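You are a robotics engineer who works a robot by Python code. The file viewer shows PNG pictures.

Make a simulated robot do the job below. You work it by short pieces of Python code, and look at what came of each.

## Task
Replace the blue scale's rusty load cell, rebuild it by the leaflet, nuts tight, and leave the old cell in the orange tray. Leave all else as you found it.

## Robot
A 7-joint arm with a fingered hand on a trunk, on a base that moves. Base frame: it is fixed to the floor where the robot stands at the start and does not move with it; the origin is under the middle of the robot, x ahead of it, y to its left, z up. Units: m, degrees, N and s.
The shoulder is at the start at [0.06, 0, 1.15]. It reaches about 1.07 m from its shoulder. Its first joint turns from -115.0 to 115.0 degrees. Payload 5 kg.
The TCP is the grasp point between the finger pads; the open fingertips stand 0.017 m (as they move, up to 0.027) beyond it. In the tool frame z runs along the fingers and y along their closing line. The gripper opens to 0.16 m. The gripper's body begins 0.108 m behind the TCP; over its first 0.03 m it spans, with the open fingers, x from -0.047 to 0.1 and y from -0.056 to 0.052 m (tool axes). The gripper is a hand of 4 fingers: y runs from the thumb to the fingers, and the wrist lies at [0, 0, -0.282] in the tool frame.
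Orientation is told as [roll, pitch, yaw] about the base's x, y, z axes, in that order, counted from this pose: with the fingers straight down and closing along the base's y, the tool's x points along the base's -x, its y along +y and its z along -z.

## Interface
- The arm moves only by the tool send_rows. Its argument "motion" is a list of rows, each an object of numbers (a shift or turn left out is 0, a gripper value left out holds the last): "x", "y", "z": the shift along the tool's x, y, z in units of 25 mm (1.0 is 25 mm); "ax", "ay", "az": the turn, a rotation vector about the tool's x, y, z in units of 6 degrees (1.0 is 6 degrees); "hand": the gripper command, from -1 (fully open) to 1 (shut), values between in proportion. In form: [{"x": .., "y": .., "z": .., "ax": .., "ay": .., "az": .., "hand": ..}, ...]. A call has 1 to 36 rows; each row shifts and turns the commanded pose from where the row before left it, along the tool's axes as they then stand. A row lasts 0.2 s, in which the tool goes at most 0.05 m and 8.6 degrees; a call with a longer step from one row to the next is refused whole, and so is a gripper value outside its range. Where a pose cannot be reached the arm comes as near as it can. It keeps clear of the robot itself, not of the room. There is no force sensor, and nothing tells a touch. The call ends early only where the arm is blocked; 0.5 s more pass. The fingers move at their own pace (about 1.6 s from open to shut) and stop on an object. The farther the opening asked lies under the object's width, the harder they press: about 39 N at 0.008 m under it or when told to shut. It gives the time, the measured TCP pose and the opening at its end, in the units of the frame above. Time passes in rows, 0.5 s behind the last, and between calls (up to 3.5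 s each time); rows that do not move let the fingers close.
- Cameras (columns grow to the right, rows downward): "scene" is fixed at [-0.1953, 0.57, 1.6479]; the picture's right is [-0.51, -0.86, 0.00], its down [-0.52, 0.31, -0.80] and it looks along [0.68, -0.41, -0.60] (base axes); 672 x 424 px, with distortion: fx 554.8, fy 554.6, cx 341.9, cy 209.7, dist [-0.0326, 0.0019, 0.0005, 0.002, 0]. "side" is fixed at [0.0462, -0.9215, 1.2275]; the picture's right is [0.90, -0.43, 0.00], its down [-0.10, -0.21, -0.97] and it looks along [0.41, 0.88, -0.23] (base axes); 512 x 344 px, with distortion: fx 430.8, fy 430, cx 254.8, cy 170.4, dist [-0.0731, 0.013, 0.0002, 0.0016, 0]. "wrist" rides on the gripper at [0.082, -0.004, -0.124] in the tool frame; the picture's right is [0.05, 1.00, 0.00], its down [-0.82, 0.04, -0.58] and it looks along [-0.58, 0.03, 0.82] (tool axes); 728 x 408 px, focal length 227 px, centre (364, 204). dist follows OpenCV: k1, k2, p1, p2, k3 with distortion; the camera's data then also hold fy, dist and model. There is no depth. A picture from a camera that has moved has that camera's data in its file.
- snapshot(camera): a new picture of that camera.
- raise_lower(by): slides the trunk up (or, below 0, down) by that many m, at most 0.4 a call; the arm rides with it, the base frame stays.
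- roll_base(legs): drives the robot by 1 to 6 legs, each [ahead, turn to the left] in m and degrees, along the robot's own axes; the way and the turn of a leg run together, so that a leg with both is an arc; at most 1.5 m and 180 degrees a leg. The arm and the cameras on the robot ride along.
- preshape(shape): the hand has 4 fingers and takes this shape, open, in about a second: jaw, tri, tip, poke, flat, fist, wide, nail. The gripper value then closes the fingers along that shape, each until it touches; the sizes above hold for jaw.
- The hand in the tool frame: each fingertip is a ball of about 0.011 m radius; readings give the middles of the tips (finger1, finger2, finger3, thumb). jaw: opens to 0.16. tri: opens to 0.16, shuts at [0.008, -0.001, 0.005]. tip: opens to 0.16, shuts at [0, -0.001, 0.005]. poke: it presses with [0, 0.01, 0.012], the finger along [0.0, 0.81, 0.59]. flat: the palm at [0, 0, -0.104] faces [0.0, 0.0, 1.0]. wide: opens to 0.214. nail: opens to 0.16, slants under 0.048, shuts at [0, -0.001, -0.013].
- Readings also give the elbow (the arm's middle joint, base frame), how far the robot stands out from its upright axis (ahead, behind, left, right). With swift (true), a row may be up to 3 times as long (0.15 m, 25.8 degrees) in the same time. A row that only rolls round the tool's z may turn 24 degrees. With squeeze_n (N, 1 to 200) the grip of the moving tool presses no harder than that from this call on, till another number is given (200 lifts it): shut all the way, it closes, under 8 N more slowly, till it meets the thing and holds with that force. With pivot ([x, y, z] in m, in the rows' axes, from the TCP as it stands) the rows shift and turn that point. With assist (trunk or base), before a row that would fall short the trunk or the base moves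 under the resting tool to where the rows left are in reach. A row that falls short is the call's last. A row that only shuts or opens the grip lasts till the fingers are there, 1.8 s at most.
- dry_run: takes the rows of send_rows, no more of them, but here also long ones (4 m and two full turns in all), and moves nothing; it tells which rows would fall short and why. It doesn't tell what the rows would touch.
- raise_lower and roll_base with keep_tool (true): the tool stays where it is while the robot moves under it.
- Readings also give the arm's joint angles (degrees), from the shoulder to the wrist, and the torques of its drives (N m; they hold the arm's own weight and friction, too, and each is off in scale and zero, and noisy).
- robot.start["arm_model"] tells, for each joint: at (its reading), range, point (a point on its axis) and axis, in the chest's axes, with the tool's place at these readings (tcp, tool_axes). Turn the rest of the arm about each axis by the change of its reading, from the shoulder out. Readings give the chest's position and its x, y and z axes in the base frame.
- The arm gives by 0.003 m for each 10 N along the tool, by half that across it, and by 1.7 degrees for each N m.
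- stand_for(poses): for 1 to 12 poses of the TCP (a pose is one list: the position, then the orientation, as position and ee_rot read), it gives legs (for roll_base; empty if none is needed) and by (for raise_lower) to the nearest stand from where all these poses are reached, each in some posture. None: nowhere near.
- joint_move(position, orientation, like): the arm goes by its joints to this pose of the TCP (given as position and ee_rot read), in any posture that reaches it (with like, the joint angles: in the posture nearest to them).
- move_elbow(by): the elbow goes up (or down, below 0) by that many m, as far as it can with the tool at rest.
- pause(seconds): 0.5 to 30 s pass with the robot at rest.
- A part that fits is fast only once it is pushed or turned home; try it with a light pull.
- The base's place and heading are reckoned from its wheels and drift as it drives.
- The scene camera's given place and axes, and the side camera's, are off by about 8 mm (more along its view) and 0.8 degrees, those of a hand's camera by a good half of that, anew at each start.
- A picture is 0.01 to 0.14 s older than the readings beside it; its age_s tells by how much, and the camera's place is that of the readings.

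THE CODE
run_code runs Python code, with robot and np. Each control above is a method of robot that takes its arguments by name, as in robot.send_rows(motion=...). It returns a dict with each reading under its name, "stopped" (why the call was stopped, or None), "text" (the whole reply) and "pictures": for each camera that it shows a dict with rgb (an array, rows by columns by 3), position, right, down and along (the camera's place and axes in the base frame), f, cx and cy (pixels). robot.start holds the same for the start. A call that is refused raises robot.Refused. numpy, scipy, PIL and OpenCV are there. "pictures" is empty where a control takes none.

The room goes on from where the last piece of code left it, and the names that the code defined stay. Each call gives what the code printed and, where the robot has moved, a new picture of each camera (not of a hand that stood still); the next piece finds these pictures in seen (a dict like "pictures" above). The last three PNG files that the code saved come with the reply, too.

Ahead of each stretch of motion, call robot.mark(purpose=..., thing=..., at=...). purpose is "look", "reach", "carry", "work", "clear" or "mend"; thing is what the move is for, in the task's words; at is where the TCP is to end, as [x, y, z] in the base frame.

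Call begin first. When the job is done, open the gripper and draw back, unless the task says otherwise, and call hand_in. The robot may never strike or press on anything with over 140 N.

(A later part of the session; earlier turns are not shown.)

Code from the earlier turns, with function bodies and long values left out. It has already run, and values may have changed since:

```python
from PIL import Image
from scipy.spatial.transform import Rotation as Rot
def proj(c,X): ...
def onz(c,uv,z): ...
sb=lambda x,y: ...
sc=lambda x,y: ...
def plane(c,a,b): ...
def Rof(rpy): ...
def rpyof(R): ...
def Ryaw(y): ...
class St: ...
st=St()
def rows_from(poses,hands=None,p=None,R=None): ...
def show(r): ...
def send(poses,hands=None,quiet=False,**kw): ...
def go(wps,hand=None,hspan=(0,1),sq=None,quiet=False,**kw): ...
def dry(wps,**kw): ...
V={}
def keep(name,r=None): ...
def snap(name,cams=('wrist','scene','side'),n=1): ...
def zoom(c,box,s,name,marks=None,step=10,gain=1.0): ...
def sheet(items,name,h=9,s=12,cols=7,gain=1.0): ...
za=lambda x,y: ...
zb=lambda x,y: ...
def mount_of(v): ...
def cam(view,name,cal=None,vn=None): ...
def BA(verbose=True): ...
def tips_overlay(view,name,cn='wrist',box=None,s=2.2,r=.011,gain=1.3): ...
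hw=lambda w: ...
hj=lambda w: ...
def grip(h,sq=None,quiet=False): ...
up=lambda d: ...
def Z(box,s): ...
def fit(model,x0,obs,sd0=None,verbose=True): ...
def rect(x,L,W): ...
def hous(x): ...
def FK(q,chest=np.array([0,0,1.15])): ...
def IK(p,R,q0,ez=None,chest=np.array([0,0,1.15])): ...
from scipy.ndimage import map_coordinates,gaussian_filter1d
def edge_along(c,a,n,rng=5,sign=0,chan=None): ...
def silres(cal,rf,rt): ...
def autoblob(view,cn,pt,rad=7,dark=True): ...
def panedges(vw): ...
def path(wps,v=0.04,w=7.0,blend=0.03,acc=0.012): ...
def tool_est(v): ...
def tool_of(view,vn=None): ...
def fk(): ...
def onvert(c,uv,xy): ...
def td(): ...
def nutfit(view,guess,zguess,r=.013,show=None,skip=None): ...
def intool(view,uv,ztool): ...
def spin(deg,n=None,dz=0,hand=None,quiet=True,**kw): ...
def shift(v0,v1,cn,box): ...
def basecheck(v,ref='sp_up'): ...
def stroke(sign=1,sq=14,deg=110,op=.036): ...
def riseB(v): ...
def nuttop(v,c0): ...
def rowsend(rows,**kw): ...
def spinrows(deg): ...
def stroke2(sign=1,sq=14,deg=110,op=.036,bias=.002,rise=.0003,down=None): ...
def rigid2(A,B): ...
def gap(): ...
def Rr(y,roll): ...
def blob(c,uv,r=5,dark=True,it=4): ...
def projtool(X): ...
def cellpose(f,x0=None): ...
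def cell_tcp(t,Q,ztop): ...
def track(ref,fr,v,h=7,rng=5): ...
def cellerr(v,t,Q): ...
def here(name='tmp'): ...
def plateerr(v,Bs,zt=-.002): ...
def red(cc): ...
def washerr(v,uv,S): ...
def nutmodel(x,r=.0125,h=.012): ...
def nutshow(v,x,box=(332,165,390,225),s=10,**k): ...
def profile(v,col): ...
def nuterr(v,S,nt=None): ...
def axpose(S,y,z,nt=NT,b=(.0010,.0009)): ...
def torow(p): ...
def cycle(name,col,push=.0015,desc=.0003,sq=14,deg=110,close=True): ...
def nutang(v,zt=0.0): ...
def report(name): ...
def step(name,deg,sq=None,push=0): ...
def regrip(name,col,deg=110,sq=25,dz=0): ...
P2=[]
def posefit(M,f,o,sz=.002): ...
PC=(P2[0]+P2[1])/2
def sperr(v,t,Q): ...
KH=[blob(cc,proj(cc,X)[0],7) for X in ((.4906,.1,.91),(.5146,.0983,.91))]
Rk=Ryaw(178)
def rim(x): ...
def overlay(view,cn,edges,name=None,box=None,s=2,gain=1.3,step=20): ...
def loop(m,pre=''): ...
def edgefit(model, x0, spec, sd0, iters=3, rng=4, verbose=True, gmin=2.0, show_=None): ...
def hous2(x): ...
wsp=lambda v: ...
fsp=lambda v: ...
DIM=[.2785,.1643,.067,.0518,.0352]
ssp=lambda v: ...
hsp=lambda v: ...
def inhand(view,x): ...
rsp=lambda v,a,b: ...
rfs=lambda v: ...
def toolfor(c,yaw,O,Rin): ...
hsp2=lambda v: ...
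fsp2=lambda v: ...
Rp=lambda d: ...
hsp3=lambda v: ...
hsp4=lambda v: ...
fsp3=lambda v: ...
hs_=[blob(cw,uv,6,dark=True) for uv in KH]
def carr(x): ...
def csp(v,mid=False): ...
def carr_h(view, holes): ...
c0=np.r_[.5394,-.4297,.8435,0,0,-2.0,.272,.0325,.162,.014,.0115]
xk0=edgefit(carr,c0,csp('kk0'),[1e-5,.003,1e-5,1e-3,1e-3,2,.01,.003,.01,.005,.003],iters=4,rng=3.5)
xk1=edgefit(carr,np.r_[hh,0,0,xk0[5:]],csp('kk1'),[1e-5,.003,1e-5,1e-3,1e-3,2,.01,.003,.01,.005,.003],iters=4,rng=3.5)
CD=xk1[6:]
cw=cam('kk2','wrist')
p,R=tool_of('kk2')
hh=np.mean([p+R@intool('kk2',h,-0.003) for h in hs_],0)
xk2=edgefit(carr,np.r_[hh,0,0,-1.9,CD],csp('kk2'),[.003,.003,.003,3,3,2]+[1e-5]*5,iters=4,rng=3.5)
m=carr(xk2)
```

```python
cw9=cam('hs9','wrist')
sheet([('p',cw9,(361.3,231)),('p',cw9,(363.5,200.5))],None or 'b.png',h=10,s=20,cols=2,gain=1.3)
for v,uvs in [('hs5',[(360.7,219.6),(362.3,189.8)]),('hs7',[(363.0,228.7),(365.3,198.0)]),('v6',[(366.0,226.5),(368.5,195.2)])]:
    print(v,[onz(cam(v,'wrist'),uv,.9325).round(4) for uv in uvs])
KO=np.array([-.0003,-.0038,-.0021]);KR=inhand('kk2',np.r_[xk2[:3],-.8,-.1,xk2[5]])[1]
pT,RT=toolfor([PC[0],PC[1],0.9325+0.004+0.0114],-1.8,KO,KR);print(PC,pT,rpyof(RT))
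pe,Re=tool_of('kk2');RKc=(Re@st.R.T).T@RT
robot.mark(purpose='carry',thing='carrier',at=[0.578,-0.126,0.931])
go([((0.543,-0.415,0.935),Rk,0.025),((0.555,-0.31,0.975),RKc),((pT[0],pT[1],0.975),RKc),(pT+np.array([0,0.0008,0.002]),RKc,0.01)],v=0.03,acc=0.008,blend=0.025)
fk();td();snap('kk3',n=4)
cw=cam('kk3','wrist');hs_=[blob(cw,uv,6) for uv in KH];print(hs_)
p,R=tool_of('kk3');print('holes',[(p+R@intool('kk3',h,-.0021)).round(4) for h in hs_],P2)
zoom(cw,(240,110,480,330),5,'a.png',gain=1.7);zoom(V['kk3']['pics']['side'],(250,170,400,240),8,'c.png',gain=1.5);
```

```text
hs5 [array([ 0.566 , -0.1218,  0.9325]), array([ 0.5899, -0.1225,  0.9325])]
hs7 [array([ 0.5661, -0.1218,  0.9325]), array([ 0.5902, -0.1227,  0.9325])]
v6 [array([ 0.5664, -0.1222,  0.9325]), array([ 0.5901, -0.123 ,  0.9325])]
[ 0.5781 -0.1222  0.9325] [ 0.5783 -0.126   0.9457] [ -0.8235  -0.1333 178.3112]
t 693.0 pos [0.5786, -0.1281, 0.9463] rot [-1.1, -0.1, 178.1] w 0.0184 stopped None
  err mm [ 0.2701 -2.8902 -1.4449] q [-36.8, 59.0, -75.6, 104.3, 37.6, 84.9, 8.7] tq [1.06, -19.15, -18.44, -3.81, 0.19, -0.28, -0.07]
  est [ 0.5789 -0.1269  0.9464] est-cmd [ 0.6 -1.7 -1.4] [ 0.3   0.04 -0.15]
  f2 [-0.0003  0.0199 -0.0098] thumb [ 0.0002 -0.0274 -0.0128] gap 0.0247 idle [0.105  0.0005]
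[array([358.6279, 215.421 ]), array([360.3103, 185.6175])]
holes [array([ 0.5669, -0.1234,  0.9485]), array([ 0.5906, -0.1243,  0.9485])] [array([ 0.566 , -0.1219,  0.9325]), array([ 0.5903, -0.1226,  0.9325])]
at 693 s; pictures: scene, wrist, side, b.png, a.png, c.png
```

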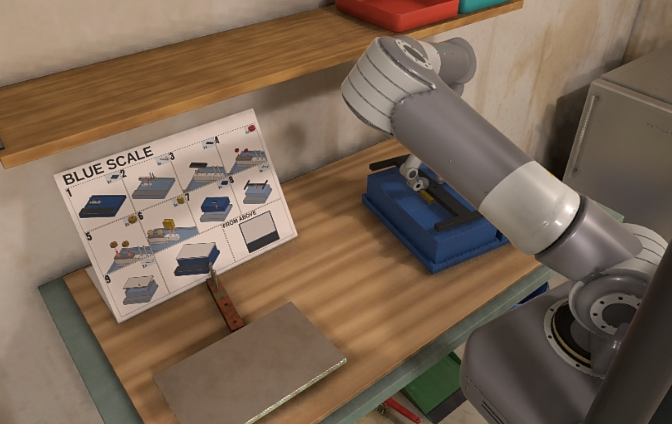

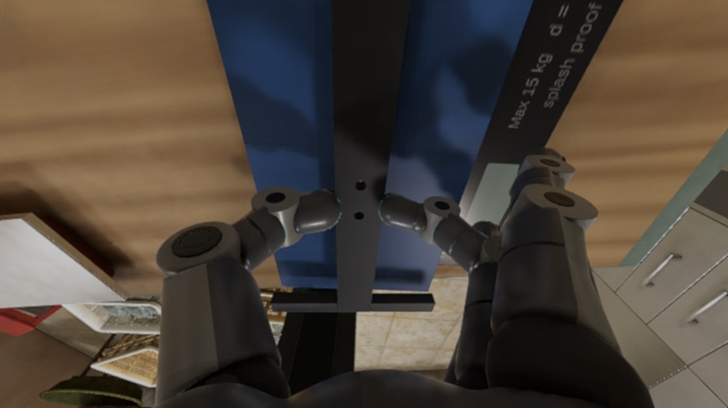

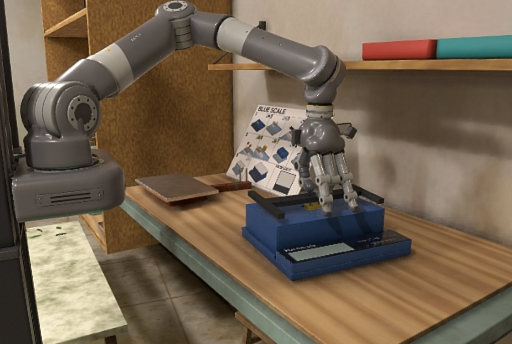

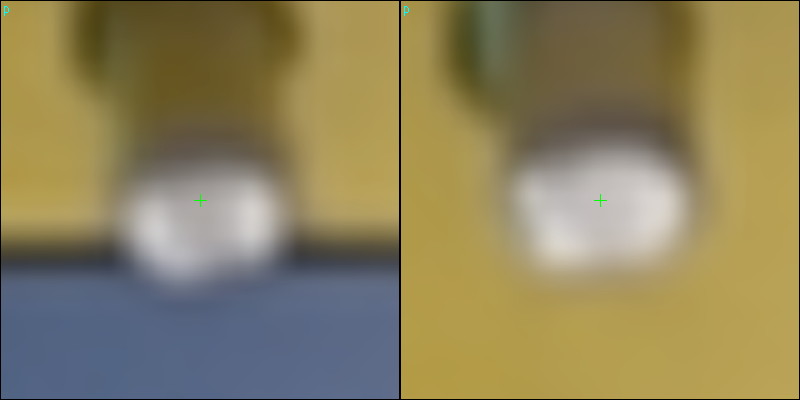

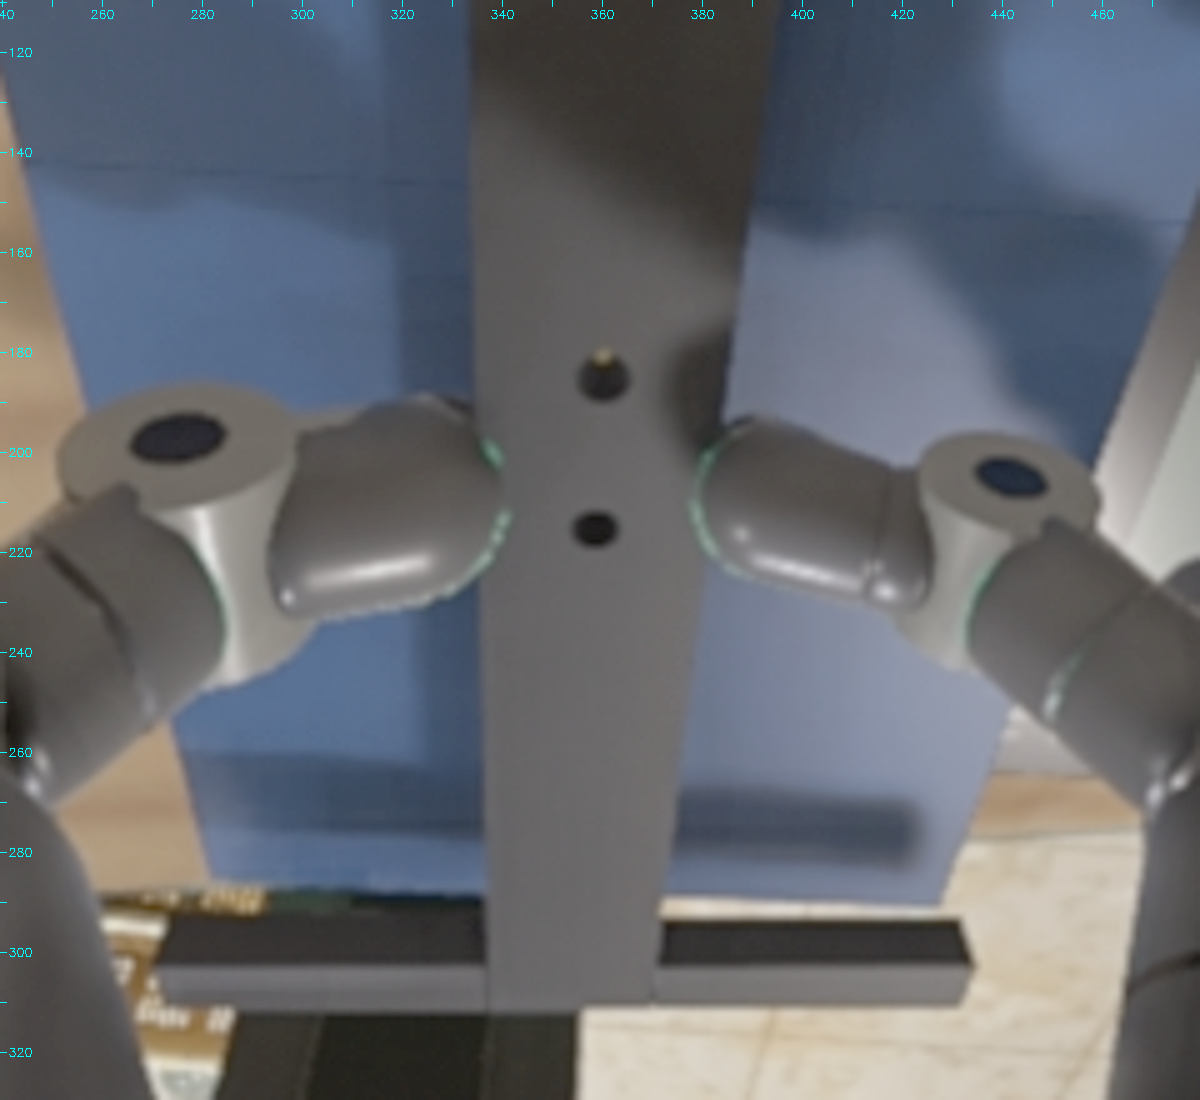

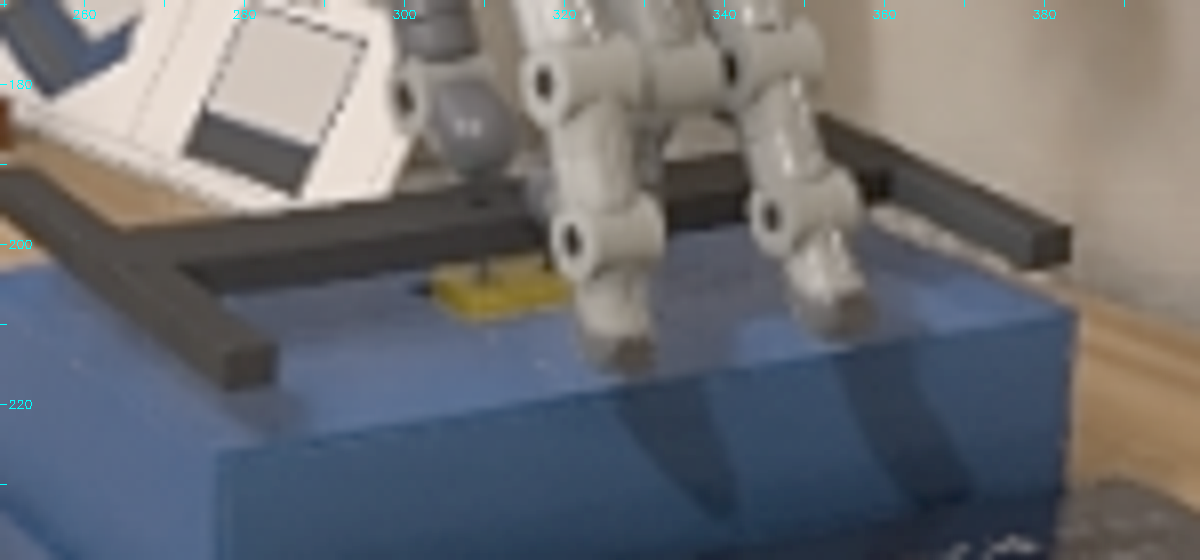

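```python
def carrfit(v,hs,x0,verbose=True):
    x=edgefit(carr,x0,csp(v),[.003,.003,.003,3,3,2]+[1e-5]*5,iters=4,rng=3.5,gmin=1.0,verbose=verbose)
    # pin the centre on the ray through the holes, then refit the angles and depth
    c=cam(v,'wrist')
    def mod(y):
        Rm=Rot.from_euler('xyz',y[1:4],degrees=True).as_matrix();d=Rm[2,0]*.012
        ce=(onz(c,hs[0],y[0]-d)+onz(c,hs[1],y[0]+d))/2;return np.r_[ce,y[1:4],CD]
    y=edgefit(lambda y:carr(mod(y)),np.r_[x[2],x[3:6]],csp(v),[.002,3,3,2],iters=3,rng=2.5,gmin=1.0,verbose=verbose)
    return mod(y)
hs2_=[np.array([357.6313,215.77]),np.array([359.1694,185.6342])]
print(carrfit('kk2',hs2_,xk2,False)[:6])
xk3=carrfit('kk3',hs_,np.r_[.5787,-.1238,.9485,1.,0,-2,CD]);print(xk3[:6],inhand('kk3',xk3)[0]*1000)
h5=lambda v:[(v,'wrist','-+','++',.66,.9,15),(v,'wrist','--','+-',.66,.9,15),(v,'wrist','--','+-',.02,.1,6),(v,'wrist','-+','++',.02,.1,6),(v,'wrist','--','-+',.05,.3,10),(v,'wrist','--','-+',.68,.82,6)]
FZ=[.005,.005,1e-5,1e-3,1e-3,3]+[1e-5]*5
for v in ['hs9','kk3']:
    sp=h5(v) if v=='kk3' else [s for i,s in enumerate(h5(v)) if i!=3]
    x=edgefit(hous2,np.r_[.578,-.124,.9187,0,0,-2,DIM],sp,FZ,iters=4,rng=3,gmin=1.)
    c=cam(v,'wrist')
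    # seam (far end of the slot): darkest line
    g=c['rgb'].astype('f').mean(2);pts=[]
    for b in np.r_[np.linspace(-.07,-.03,9),np.linspace(.03,.07,9)]:
        X=x[:3]+Rot.from_euler('z',x[5],degrees=True).apply([.0259,b,0]);u,w=proj(c,X)[0];t=np.arange(-3,3.01,.1)
        pr=np.mean([map_coordinates(g,[w+t,np.full_like(t,u+du)],order=3) for du in range(-3,4)],0);d2=gaussian_filter1d(pr,7,order=2);i=np.argmax(d2[5:-5])+5
        pts.append(Rot.from_euler('z',-x[5],degrees=True).apply(onz(c,(u,w+t[i]),.9187)-x[:3])[0])
    print(v,'seam',np.round(np.array(pts)*1000,1),np.median(pts))
print([onz(cam('hs9','wrist'),uv,.9325).round(4) for uv in [(361.4,231.7),(363.5,200.7)]])
```

```text
[ 0.539  -0.4283  0.8671 -0.8817  0.1236 -2.0407]
x [ 0.5781 -0.1238  0.9482  2.5886  0.1018 -2.0726  0.2662  0.0321  0.1578  0.0154  0.0114]
   [('wrr--|r+-', 12, 0.08, 0.22), ('wrr-+|r++', 12, 0.05, 0.17), ('wrr--|r+-', 12, -0.02, 0.12), ('wrr-+|r++', 12, -0.04, 0.17), ('wro--|o-+', 20, -0.23, 0.31), ('wri--|i-+', 8, -0.16, 0.12), ('wri--|i-+', 8, 0.02, 0.08), ('wrd--|d-+', 8, 0.65, 0.05), ('wrd--|d-+', 8, -0.4, 0.47), ('wri--|d--', 3, -0.01, 0.05), ('wri-+|d-+', 3, -0.01, 0.12), ('wri--|o--', 3, 0.24, 0.06), ('wri-+|o-+', 3, 0.12, 0.88)]
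x [ 0.9482  2.607   0.1962 -2.069 ]
   [('wrr--|r+-', 12, 0.23, 0.22), ('wrr-+|r++', 12, 0.06, 0.15), ('wrr--|r+-', 12, -0.03, 0.2), ('wrr-+|r++', 12, 0.08, 0.16), ('wro--|o-+', 20, -0.25, 0.31), ('wri--|i-+', 8, -0.12, 0.12), ('wri--|i-+', 8, 0.05, 0.07), ('wrd--|d-+', 8, 0.7, 0.05), ('wrd--|d-+', 8, -0.38, 0.48), ('wri--|d--', 3, 0.19, 0.05), ('wri-+|d-+', 3, -0.18, 0.11), ('wri--|o--', 3, 0.09, 0.05), ('wri-+|o-+', 3, 0.27, 0.92)]
[ 0.5785 -0.1239  0.9482  2.607   0.1962 -2.069 ] [-0.2731 -3.1296 -1.8218]
x [ 0.5785 -0.1238  0.9187  0.     -0.0001 -2.0081  0.2785  0.1643  0.067   0.0518  0.0352]
   [('wr-+|++', 10, 0.13, 0.24), ('wr--|+-', 12, -0.24, 0.18), ('wr--|+-', 6, 0.18, 0.06), ('wr--|-+', 10, -0.28, 0.08), ('wr--|-+', 6, 0.89, 0.08)]
hs9 seam [24.8 24.7 26.2 26.4 24.2 25.  24.9 24.8 24.8 24.3 24.3 24.6 24.6 24.5 24.3 24.3 24.4 24.4] 0.02458200248573663
x [ 0.575  -0.1233  0.9187 -0.     -0.     -1.8251  0.2785  0.1643  0.067   0.0518  0.0352]
   [('wr-+|++', 12, -0.19, 0.09), ('wr--|+-', 14, 0.15, 0.08), ('wr--|+-', 6, 0.55, 0.24), ('wr-+|++', 6, -0.71, 0.09), ('wr--|-+', 10, 0.44, 0.41), ('wr--|-+', 6, -1.26, 0.1)]
kk3 seam [26.1 25.6 24.5 27.8 27.8 26.5 27.8 27.8 25.1 27.7 25.9 27.7 27.7 27.7 27.7 27.7 27.7 27.7] 0.027734144581198175
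[array([ 0.5667, -0.122 ,  0.9325]), array([ 0.5905, -0.1229,  0.9325])]
at 693 s; pictures: none, as the robot has not moved
```

```python
def seam(v,x):
    c=cam(v,'wrist');g=c['rgb'].astype('f').mean(2);pts=[]
    for b in np.r_[np.linspace(-.07,-.03,9),np.linspace(.03,.07,9)]:
        X=x[:3]+Rot.from_euler('z',x[5],degrees=True).apply([.0248,b,0]);u,w=proj(c,X)[0];t=np.arange(-3,3.01,.1)
        pr=np.mean([map_coordinates(g,[w+t+du*.05,np.full_like(t,u+du)],order=3) for du in range(-3,4)],0);d2=gaussian_filter1d(pr,7,order=2);i=np.argmax(d2[5:-5])+5
        pts.append(Rot.from_euler('z',-x[5],degrees=True).apply(onz(c,(u,w+t[i]),x[2])-x[:3])[0])
    print(v,'seam',np.round(np.array(pts)*1000,1),round(np.median(pts)*1000,2))
xr=np.r_[.5785,-.1238,.9187,0,0,-2.0,DIM]
for v in ['hs9','kk3']:
    seam(v,xr)
    edgefit(hous2,xr,[s for i,s in enumerate(h5(v)) if i<3],[1e-5,.005,.002,1e-3,1e-3,3]+[1e-5]*5,iters=4,rng=3,gmin=1.)
print(onz(cw,(282,287.6),.9187),onz(cw,(428,290.3),.9187),hous2(xr)['-+'],hous2(xr)['--'])
overlay('kk3','wrist',loop(hous2(xr)),'a.png',box=(190,0,550,330),s=3.4,gain=1.7);
```

```text
hs9 seam [24.7 24.6 26.1 24.  26.1 25.1 24.9 24.8 24.7 24.2 24.2 24.4 24.4 24.4 24.2 24.1 23.9 23.8] 24.42
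x [ 0.5785 -0.1237  0.9188 -0.     -0.     -2.06    0.2785  0.1643  0.067   0.0518  0.0352]
   [('wr-+|++', 10, -0.04, 0.26), ('wr--|+-', 13, -0.07, 0.18), ('wr--|+-', 6, 0.11, 0.07)]
kk3 seam [25.5 25.1 25.5 25.3 25.1 25.5 25.2 25.2 25.4 24.7 24.6 24.8 24.4 24.9 24.6 24.4 24.8 24.4] 24.98
x [ 0.5785 -0.1233  0.9185  0.     -0.     -1.929   0.2785  0.1643  0.067   0.0518  0.0352]
   [('wr-+|++', 11, 0.02, 0.16), ('wr--|+-', 13, -0.03, 0.09), ('wr--|+-', 6, 0.09, 0.2)]
[ 0.4384 -0.0374  0.9187] [ 0.4396 -0.2008  0.9187] [ 0.4422 -0.0368  0.9187] [ 0.4365 -0.201   0.9187]
at 693 s; pictures: a.png
```

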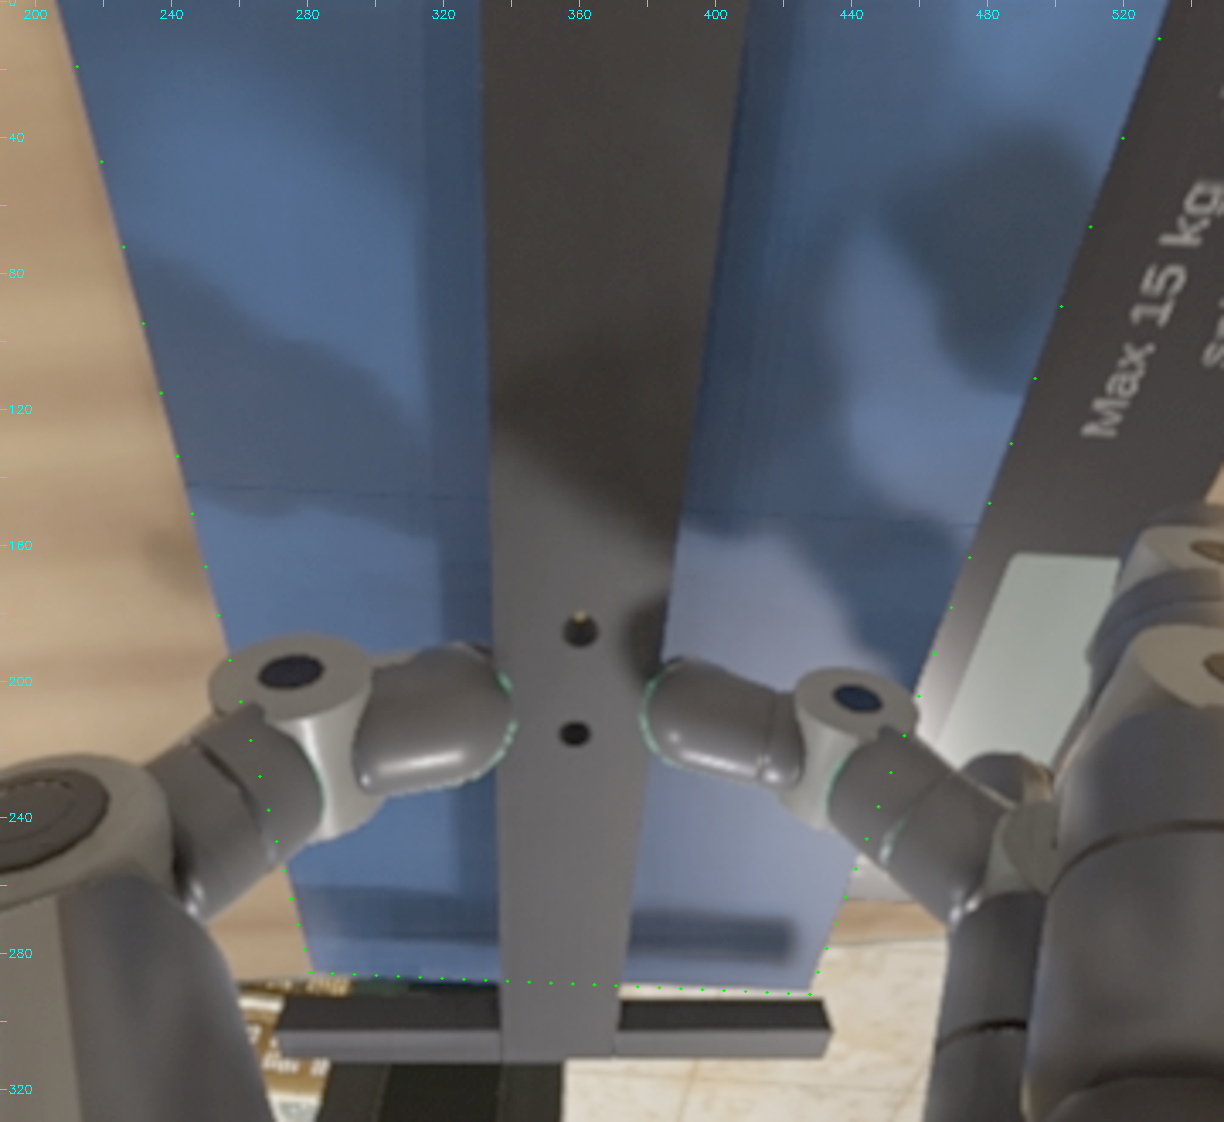

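```python
ax=Rot.from_euler('z',-2,degrees=True).apply([1,0,0]);dRw=Rot.from_rotvec(np.radians(-2.3)*ax).as_matrix()
pe,Re=tool_of('kk3');piv=np.array([.5785,-.1234,.9368])+(st.p-pe)
R1=dRw@st.R;p1=piv+dRw@(st.p-piv)+np.array([0.0003,0.0014,-0.003]);print((p1-st.p)*1000)
go([(p1,R1)],v=0.002,w=1.0)
fk();td();snap('kk4',n=4)
def kcheck(v,x0):
    cw=cam(v,'wrist');hs=[blob(cw,uv,6) for uv in [(358.6,215.6),(360.3,185.7)]];print(hs)
    x=carrfit(v,hs,x0,False);bot=x[:3]-Rot.from_euler('xyz',x[3:6],degrees=True).apply([0,0,.0114]);print('carrier',x[:6].round(4),'bottom',bot.round(4))
    seam(v,xr);edgefit(hous2,xr,[s for i,s in enumerate(h5(v)) if i<3],[1e-5,.005,.002,1e-3,1e-3,3]+[1e-5]*5,iters=4,rng=3,gmin=1.)
    return x
xk4=kcheck('kk4',np.r_[.5788,-.1222,.9452,.3,0,-2,CD])
zoom(cam('kk4','wrist'),(240,110,480,330),5,'a.png',gain=1.7);
```

```text
[ 0.3135  1.7853 -2.8652]
t 694.5 pos [0.5805, -0.1257, 0.9422] rot [1.2, 0.1, 178.0] w 0.0184 stopped None
  err mm [ 1.8567 -2.2755 -2.6797] q [-38.7, 60.1, -76.5, 105.0, 38.6, 83.0, 10.2] tq [1.01, -18.81, -18.55, -3.66, -0.03, -0.42, -0.15]
  est [ 0.5805 -0.1248  0.9428] est-cmd [ 1.9 -1.4 -2. ] [ 0.31 -0.25 -0.2 ]
  f2 [-0.0003  0.0199 -0.0098] thumb [ 0.0002 -0.0274 -0.0128] gap 0.0247 idle [0.1051 0.0003]
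[array([358.6577, 215.4179]), array([360.3819, 185.6233])]
carrier [ 0.5803 -0.1219  0.9444  0.5093 -0.0847 -2.1008] bottom [ 0.5803 -0.1218  0.933 ]
kk4 seam [25.9 25.8 25.9 26.1 26.  26.1 26.2 25.9 25.9 25.5 25.9 25.7 25.5 25.3 25.8 25.7 25.4 25.2] 25.85
x [ 0.5785 -0.123   0.9183  0.     -0.     -1.9914  0.2785  0.1643  0.067   0.0518  0.0352]
   [('wr-+|++', 12, 0.0, 0.19), ('wr--|+-', 14, -0.02, 0.14), ('wr--|+-', 6, 0.11, 0.13)]
at 695 s; pictures: scene, wrist, side, a.png
```

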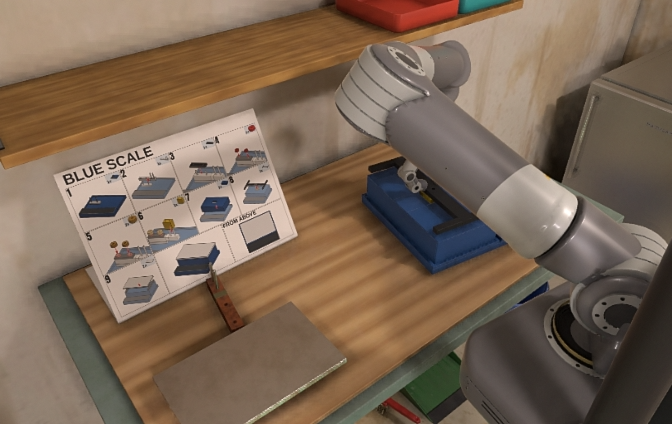

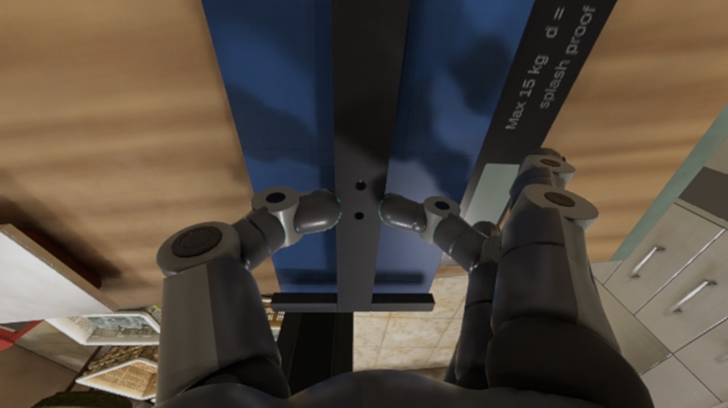

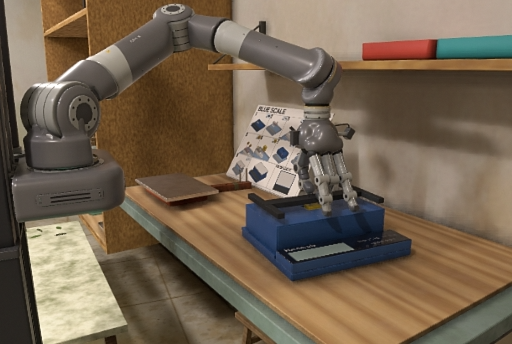

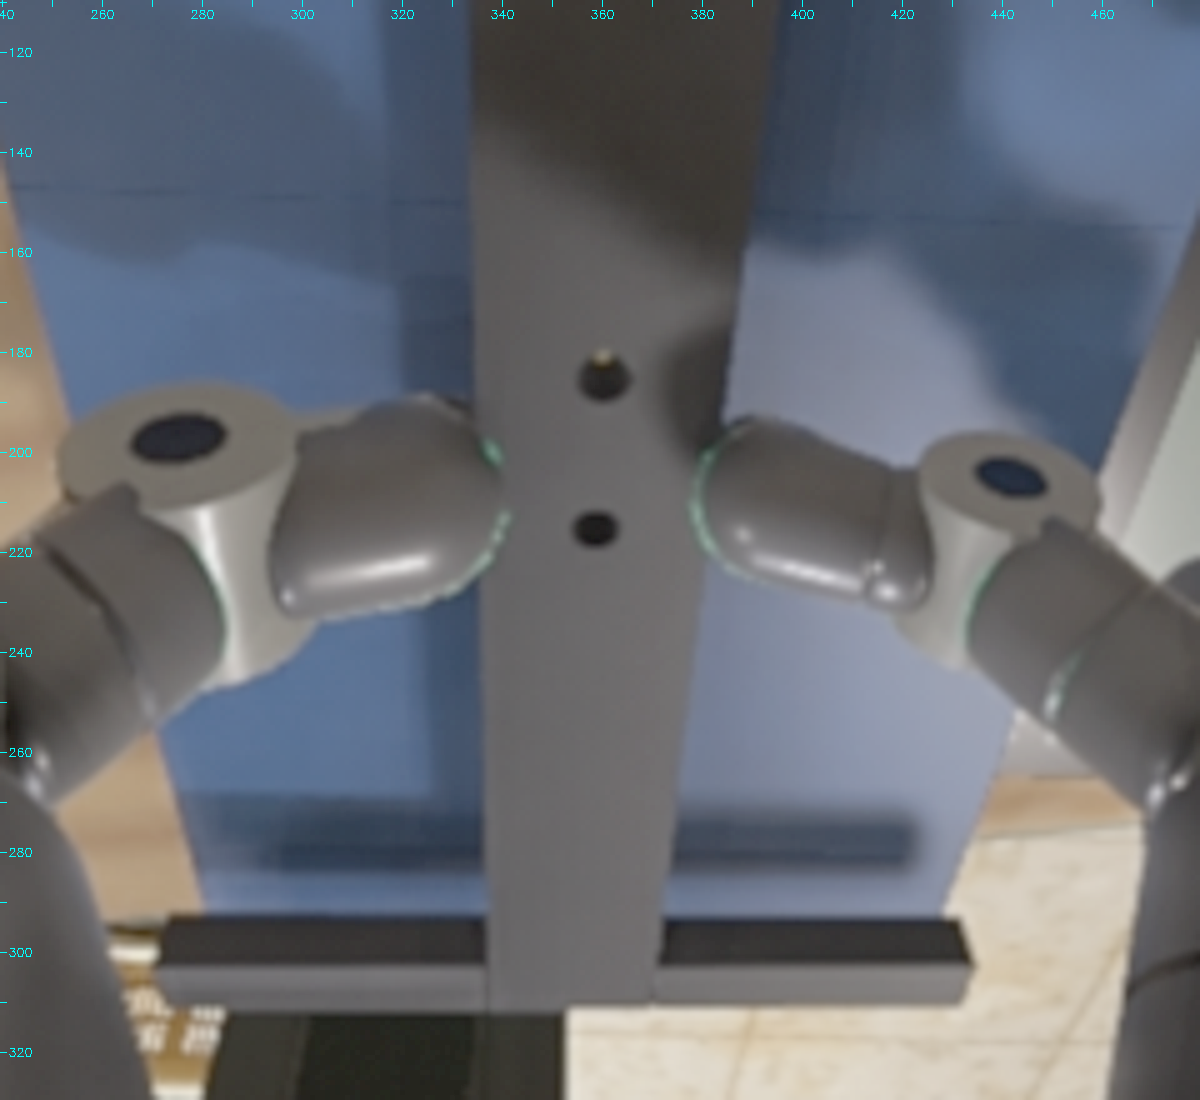

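```python
p0=st.p.copy()
go([(p0+np.array([-.0007,0,-.001]),st.R),(p0+np.array([-.0007,0,-.007]),st.R)],v=0.0018,blend=0.0005)
fk();td();snap('kk5',n=3)
xk5=kcheck('kk5',np.r_[.5795,-.1219,.9378,.3,0,-2,CD])
zoom(cam('kk5','wrist'),(240,110,480,330),5,'a.png',gain=1.7);zoom(V['kk5']['pics']['side'],(250,170,400,240),8,'c.png',gain=1.5);
```

```text
t 696.0 pos [0.5774, -0.125, 0.935] rot [1.2, 0.1, 178.0] w 0.0183 stopped None
  err mm [-0.5433 -1.5755 -2.8797] q [-38.6, 60.5, -76.0, 105.5, 39.4, 82.3, 10.0] tq [1.32, -18.42, -18.73, -3.48, -0.37, -0.4, -0.11]
  est [ 0.5779 -0.1246  0.9357] est-cmd [-0.  -1.1 -2.2] [ 0.31 -0.19 -0.2 ]
  f2 [-0.0003  0.0199 -0.0098] thumb [ 0.0002 -0.0274 -0.0128] gap 0.0247 idle [0.1051 0.0003]
[array([358.5923, 215.5795]), array([360.3254, 186.4256])]
carrier [ 0.5771 -0.1217  0.9376  0.3841 -0.3487 -2.0958] bottom [ 0.5772 -0.1216  0.9262]
kk5 seam [24.7 24.5 24.2 24.2 24.6 24.4 24.2 24.7 24.2 24.  23.8 24.3 24.  23.8 23.6 24.1 23.8 23.6] 24.2
x [ 0.5785 -0.123   0.9182  0.     -0.     -1.8909  0.2785  0.1643  0.067   0.0518  0.0352]
   [('wr-+|++', 11, -0.0, 0.11), ('wr--|+-', 13, 0.0, 0.18), ('wr--|+-', 6, 0.12, 0.29)]
at 696 s; pictures: scene, wrist, side, a.png, c.png
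```

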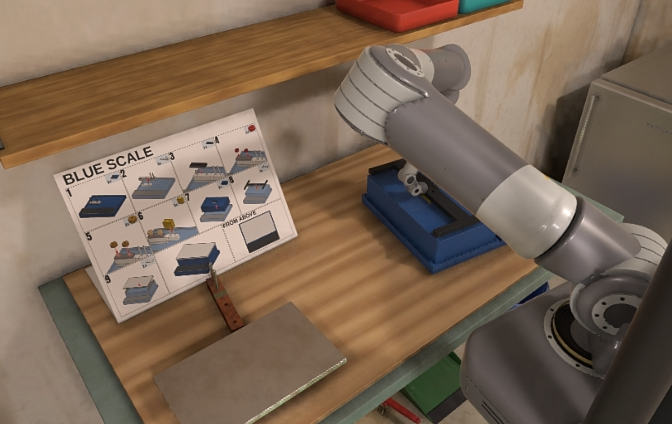

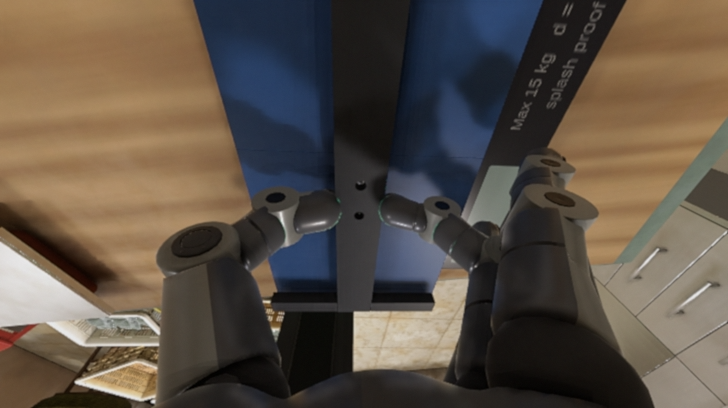

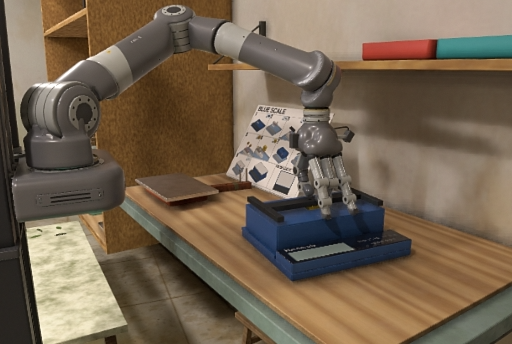

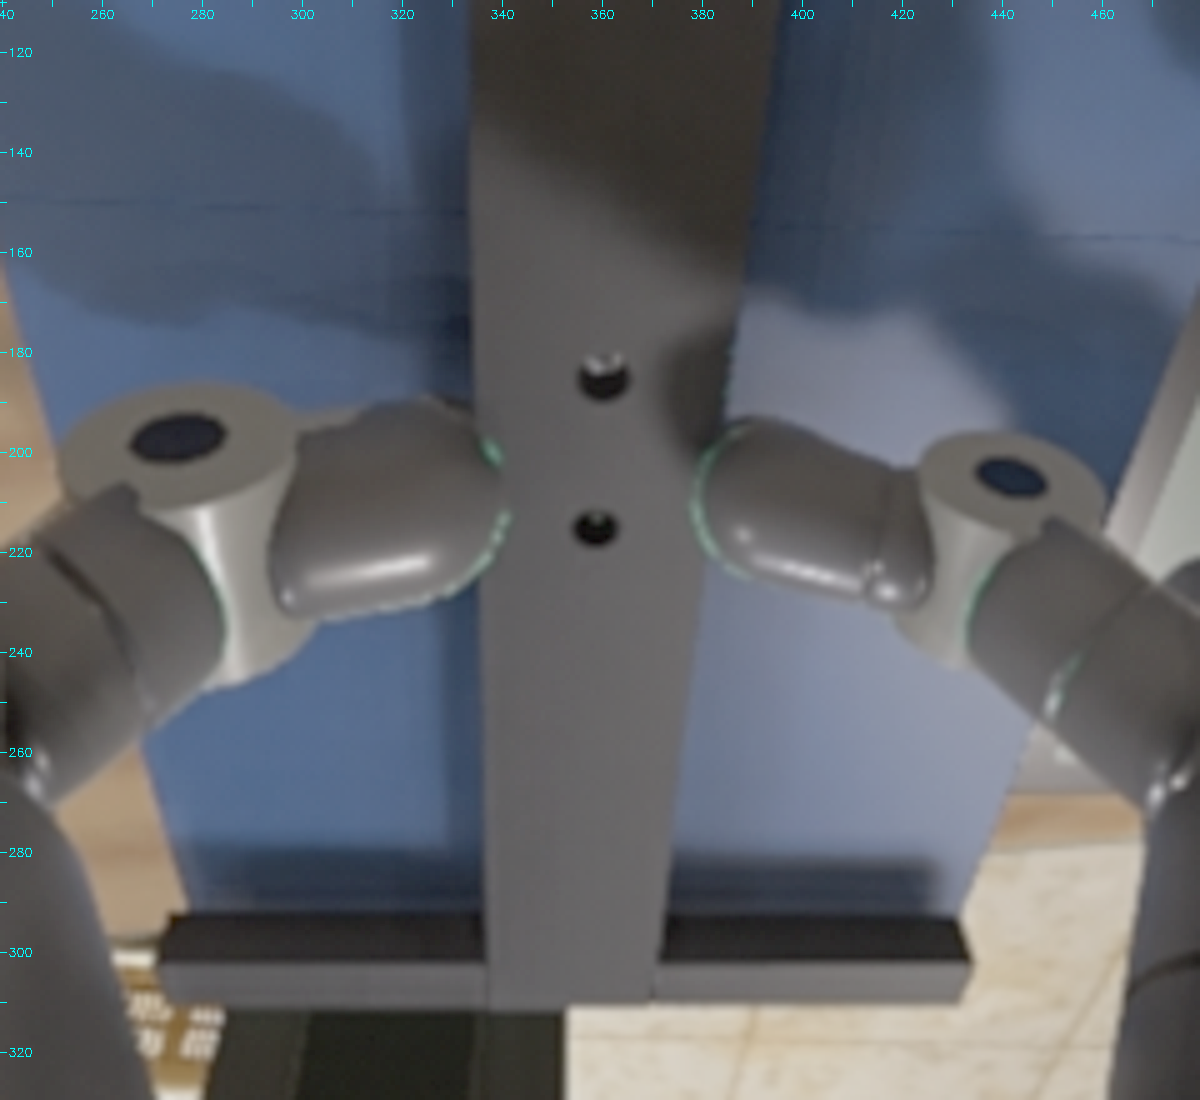

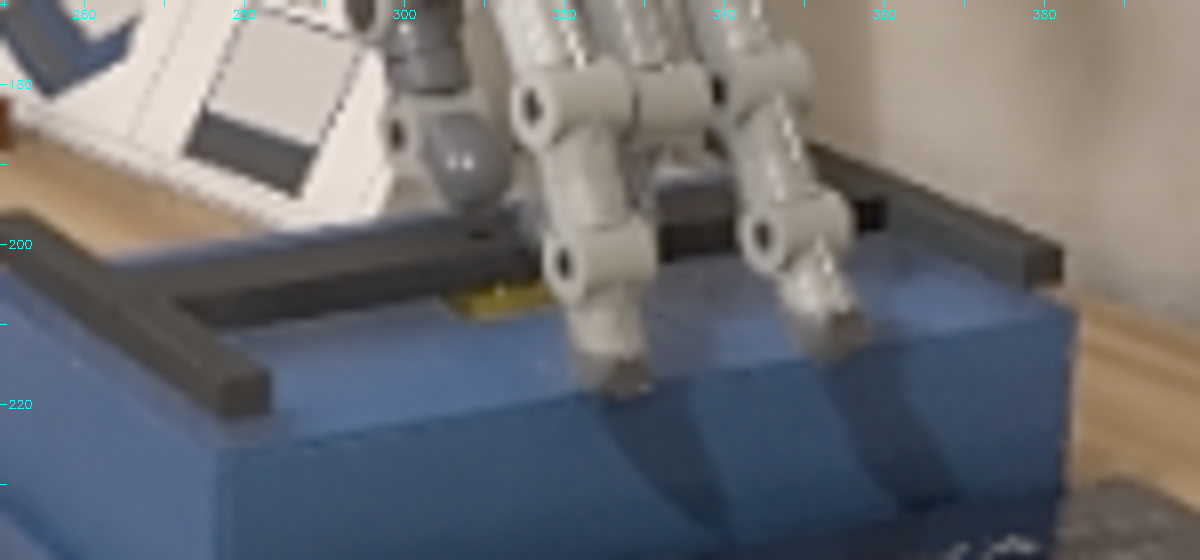

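```python
robot.mark(purpose='work',thing='carrier',at=[0.5785,-0.1245,0.9305])
p0=st.p.copy()
go([(p0+np.array([.0005,0,-.0085]),st.R)],v=0.002)
fk();td();snap('kk6',n=3)
cw=cam('kk6','wrist')
x=edgefit(carr,np.r_[.578,-.1219,.9335,0,0,-2,CD],csp('kk6'),[.003,.003,.003,3,3,2]+[1e-5]*5,iters=4,rng=3.5,gmin=1.0)
zoom(cw,(240,110,480,330),5,'a.png',gain=1.7);zoom(V['kk6']['pics']['side'],(240,170,400,240),8,'c.png',gain=1.5);basecheck('kk6','w7')
```

```text
t 697.4 pos [0.5794, -0.126, 0.9327] rot [1.2, 0.2, 178.0] w 0.0203 stopped None
  err mm [ 0.9567 -2.5755  3.3203] q [-38.4, 60.8, -75.7, 105.5, 40.1, 81.9, 10.0] tq [0.59, -15.24, -12.87, -2.58, 0.02, -0.38, -0.03]
  est [ 0.5783 -0.126   0.9325] est-cmd [-0.2 -2.6  3.1] [ 0.32 -0.35 -0.24]
  f2 [-0.0002  0.0201 -0.0104] thumb [-0.0003 -0.0273 -0.0143] gap 0.0248 idle [0.1051 0.0003]
x [ 0.5776 -0.1225  0.9368  0.2685 -0.0683 -2.1235  0.2662  0.0321  0.1578  0.0154  0.0114]
   [('wrr--|r+-', 12, 0.01, 0.23), ('wrr-+|r++', 12, 0.01, 0.17), ('wrr--|r+-', 12, 0.02, 0.44), ('wrr-+|r++', 12, -0.03, 0.17), ('wro--|o-+', 20, -0.2, 0.49), ('wri--|i-+', 8, -0.01, 0.05), ('wri--|i-+', 8, -0.15, 0.07), ('wrd--|d-+', 8, 0.36, 0.09), ('wrd--|d-+', 8, -0.03, 0.17), ('wri--|d--', 3, 0.08, 0.06), ('wri-+|d-+', 3, -0.21, 0.12), ('wri--|o--', 3, 0.39, 0.12), ('wri-+|o-+', 3, -0.16, 0.74)]
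  base shift px side (array([ 0.07, -0.06]), 0.987) (array([ 0.08, -0.05]), 0.994) scene (array([0.78, 0.25]), 0.547)
at 698 s; pictures: scene, wrist, side, a.png, c.png
```

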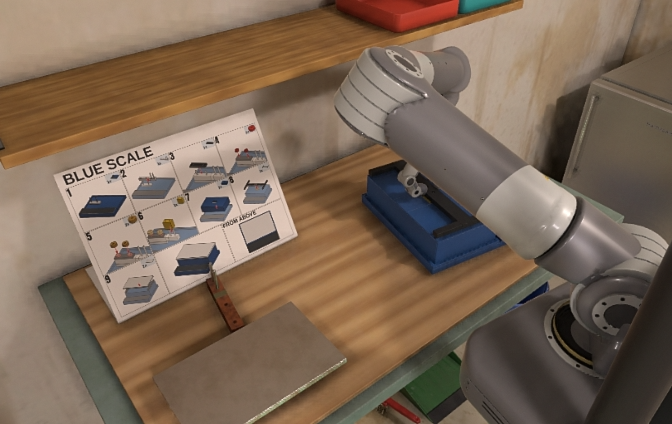

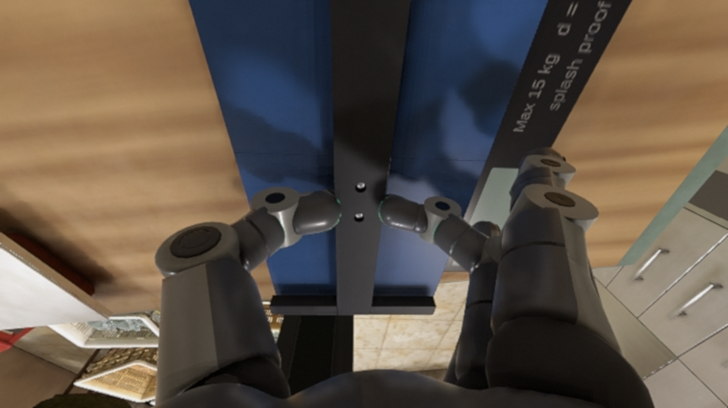

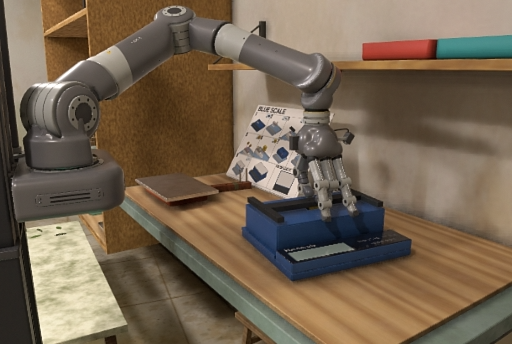

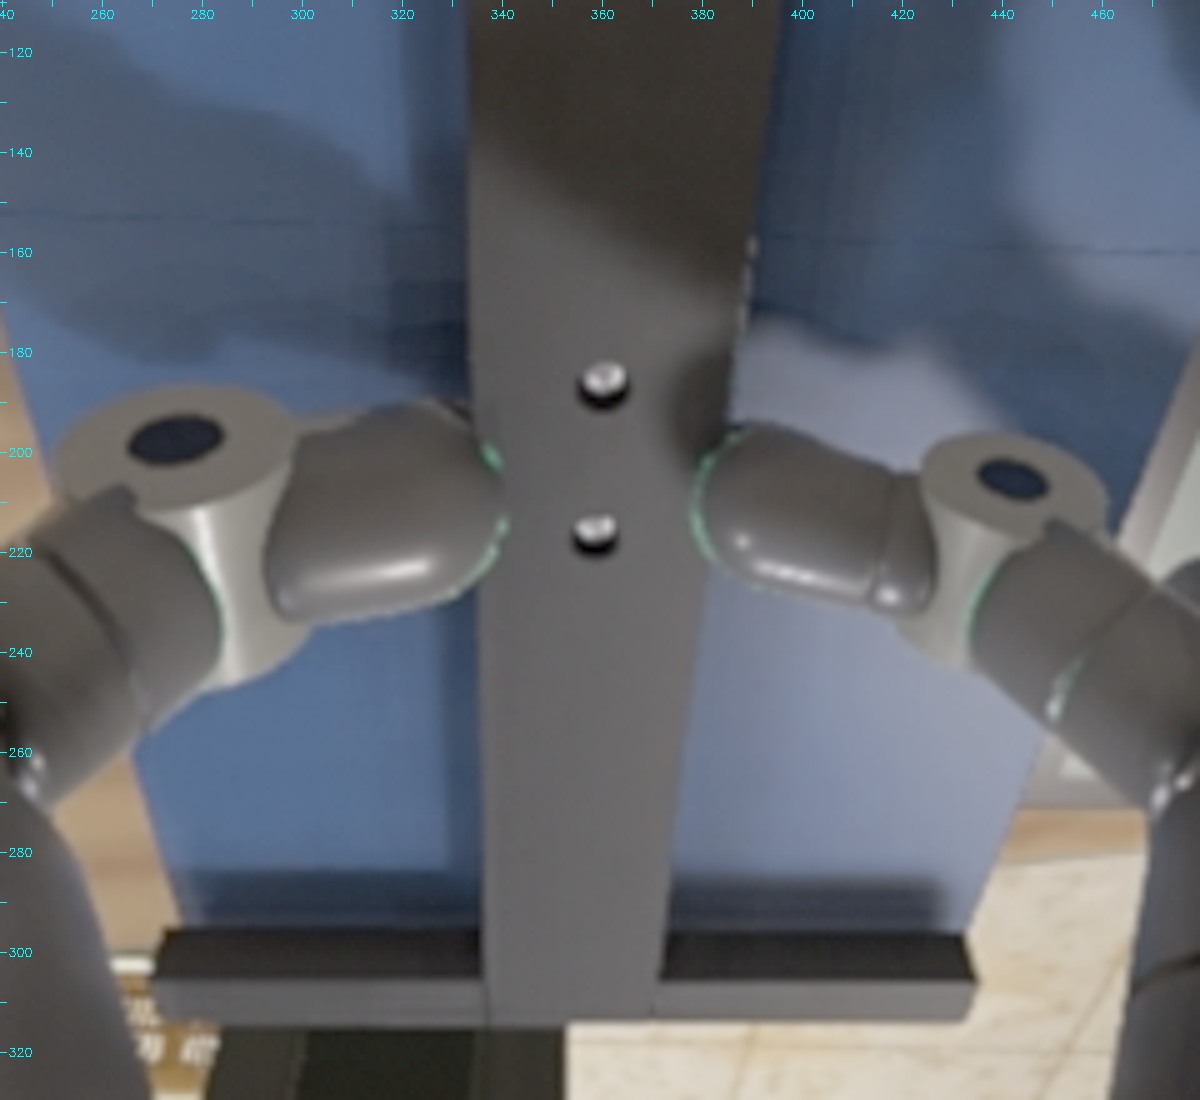

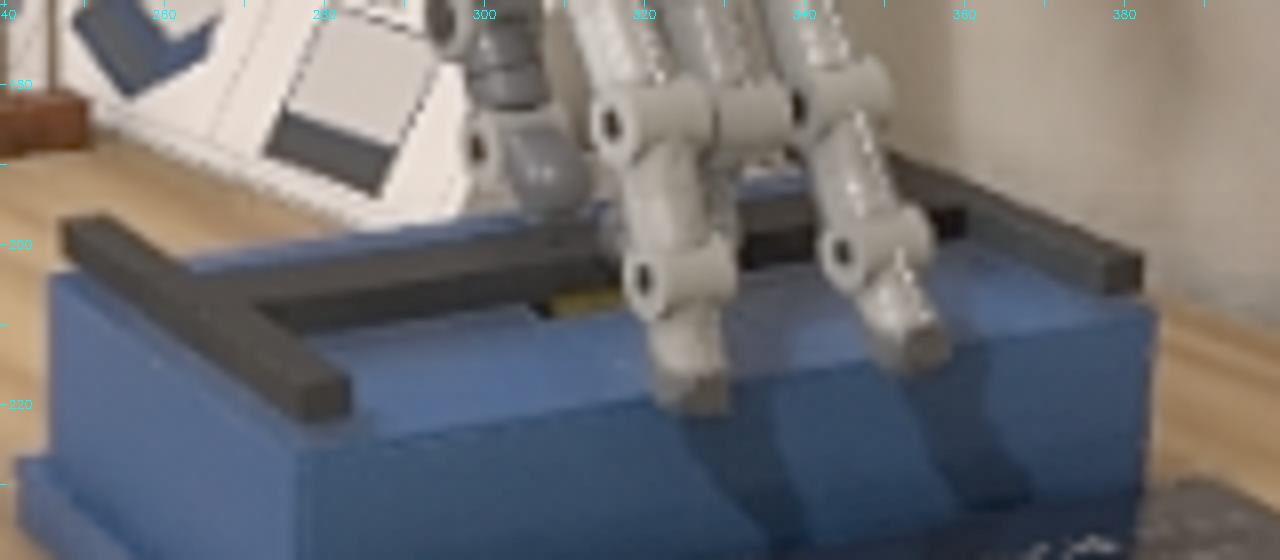

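```python
c9=cam('hs9','wrist');c6=cam('kk6','wrist')
Image.fromarray(np.hstack([zoom(c9,(345,180,380,245),14,None,step=5,gain=1.4),zoom(c6,(345,170,380,235),14,None,step=5,gain=1.9)])).save('a.png')
zoom(V['hs0']['pics']['scene'],(140,290,360,424),5.5,'b.png',gain=1.3)
zoom(V['hs0']['pics']['side'],(125,160,235,220),11,'c.png',gain=1.4,step=5)
print([(j['range']) for j in robot.start['arm_model']['joints']] if 'joints' in robot.start['arm_model'] else robot.start['arm_model'].keys())
```

```text
dict_keys(['at', 'range', 'point', 'axis', 'slides', 'tcp', 'tool_axes'])
at 698 s; pictures: a.png, b.png, c.png
```

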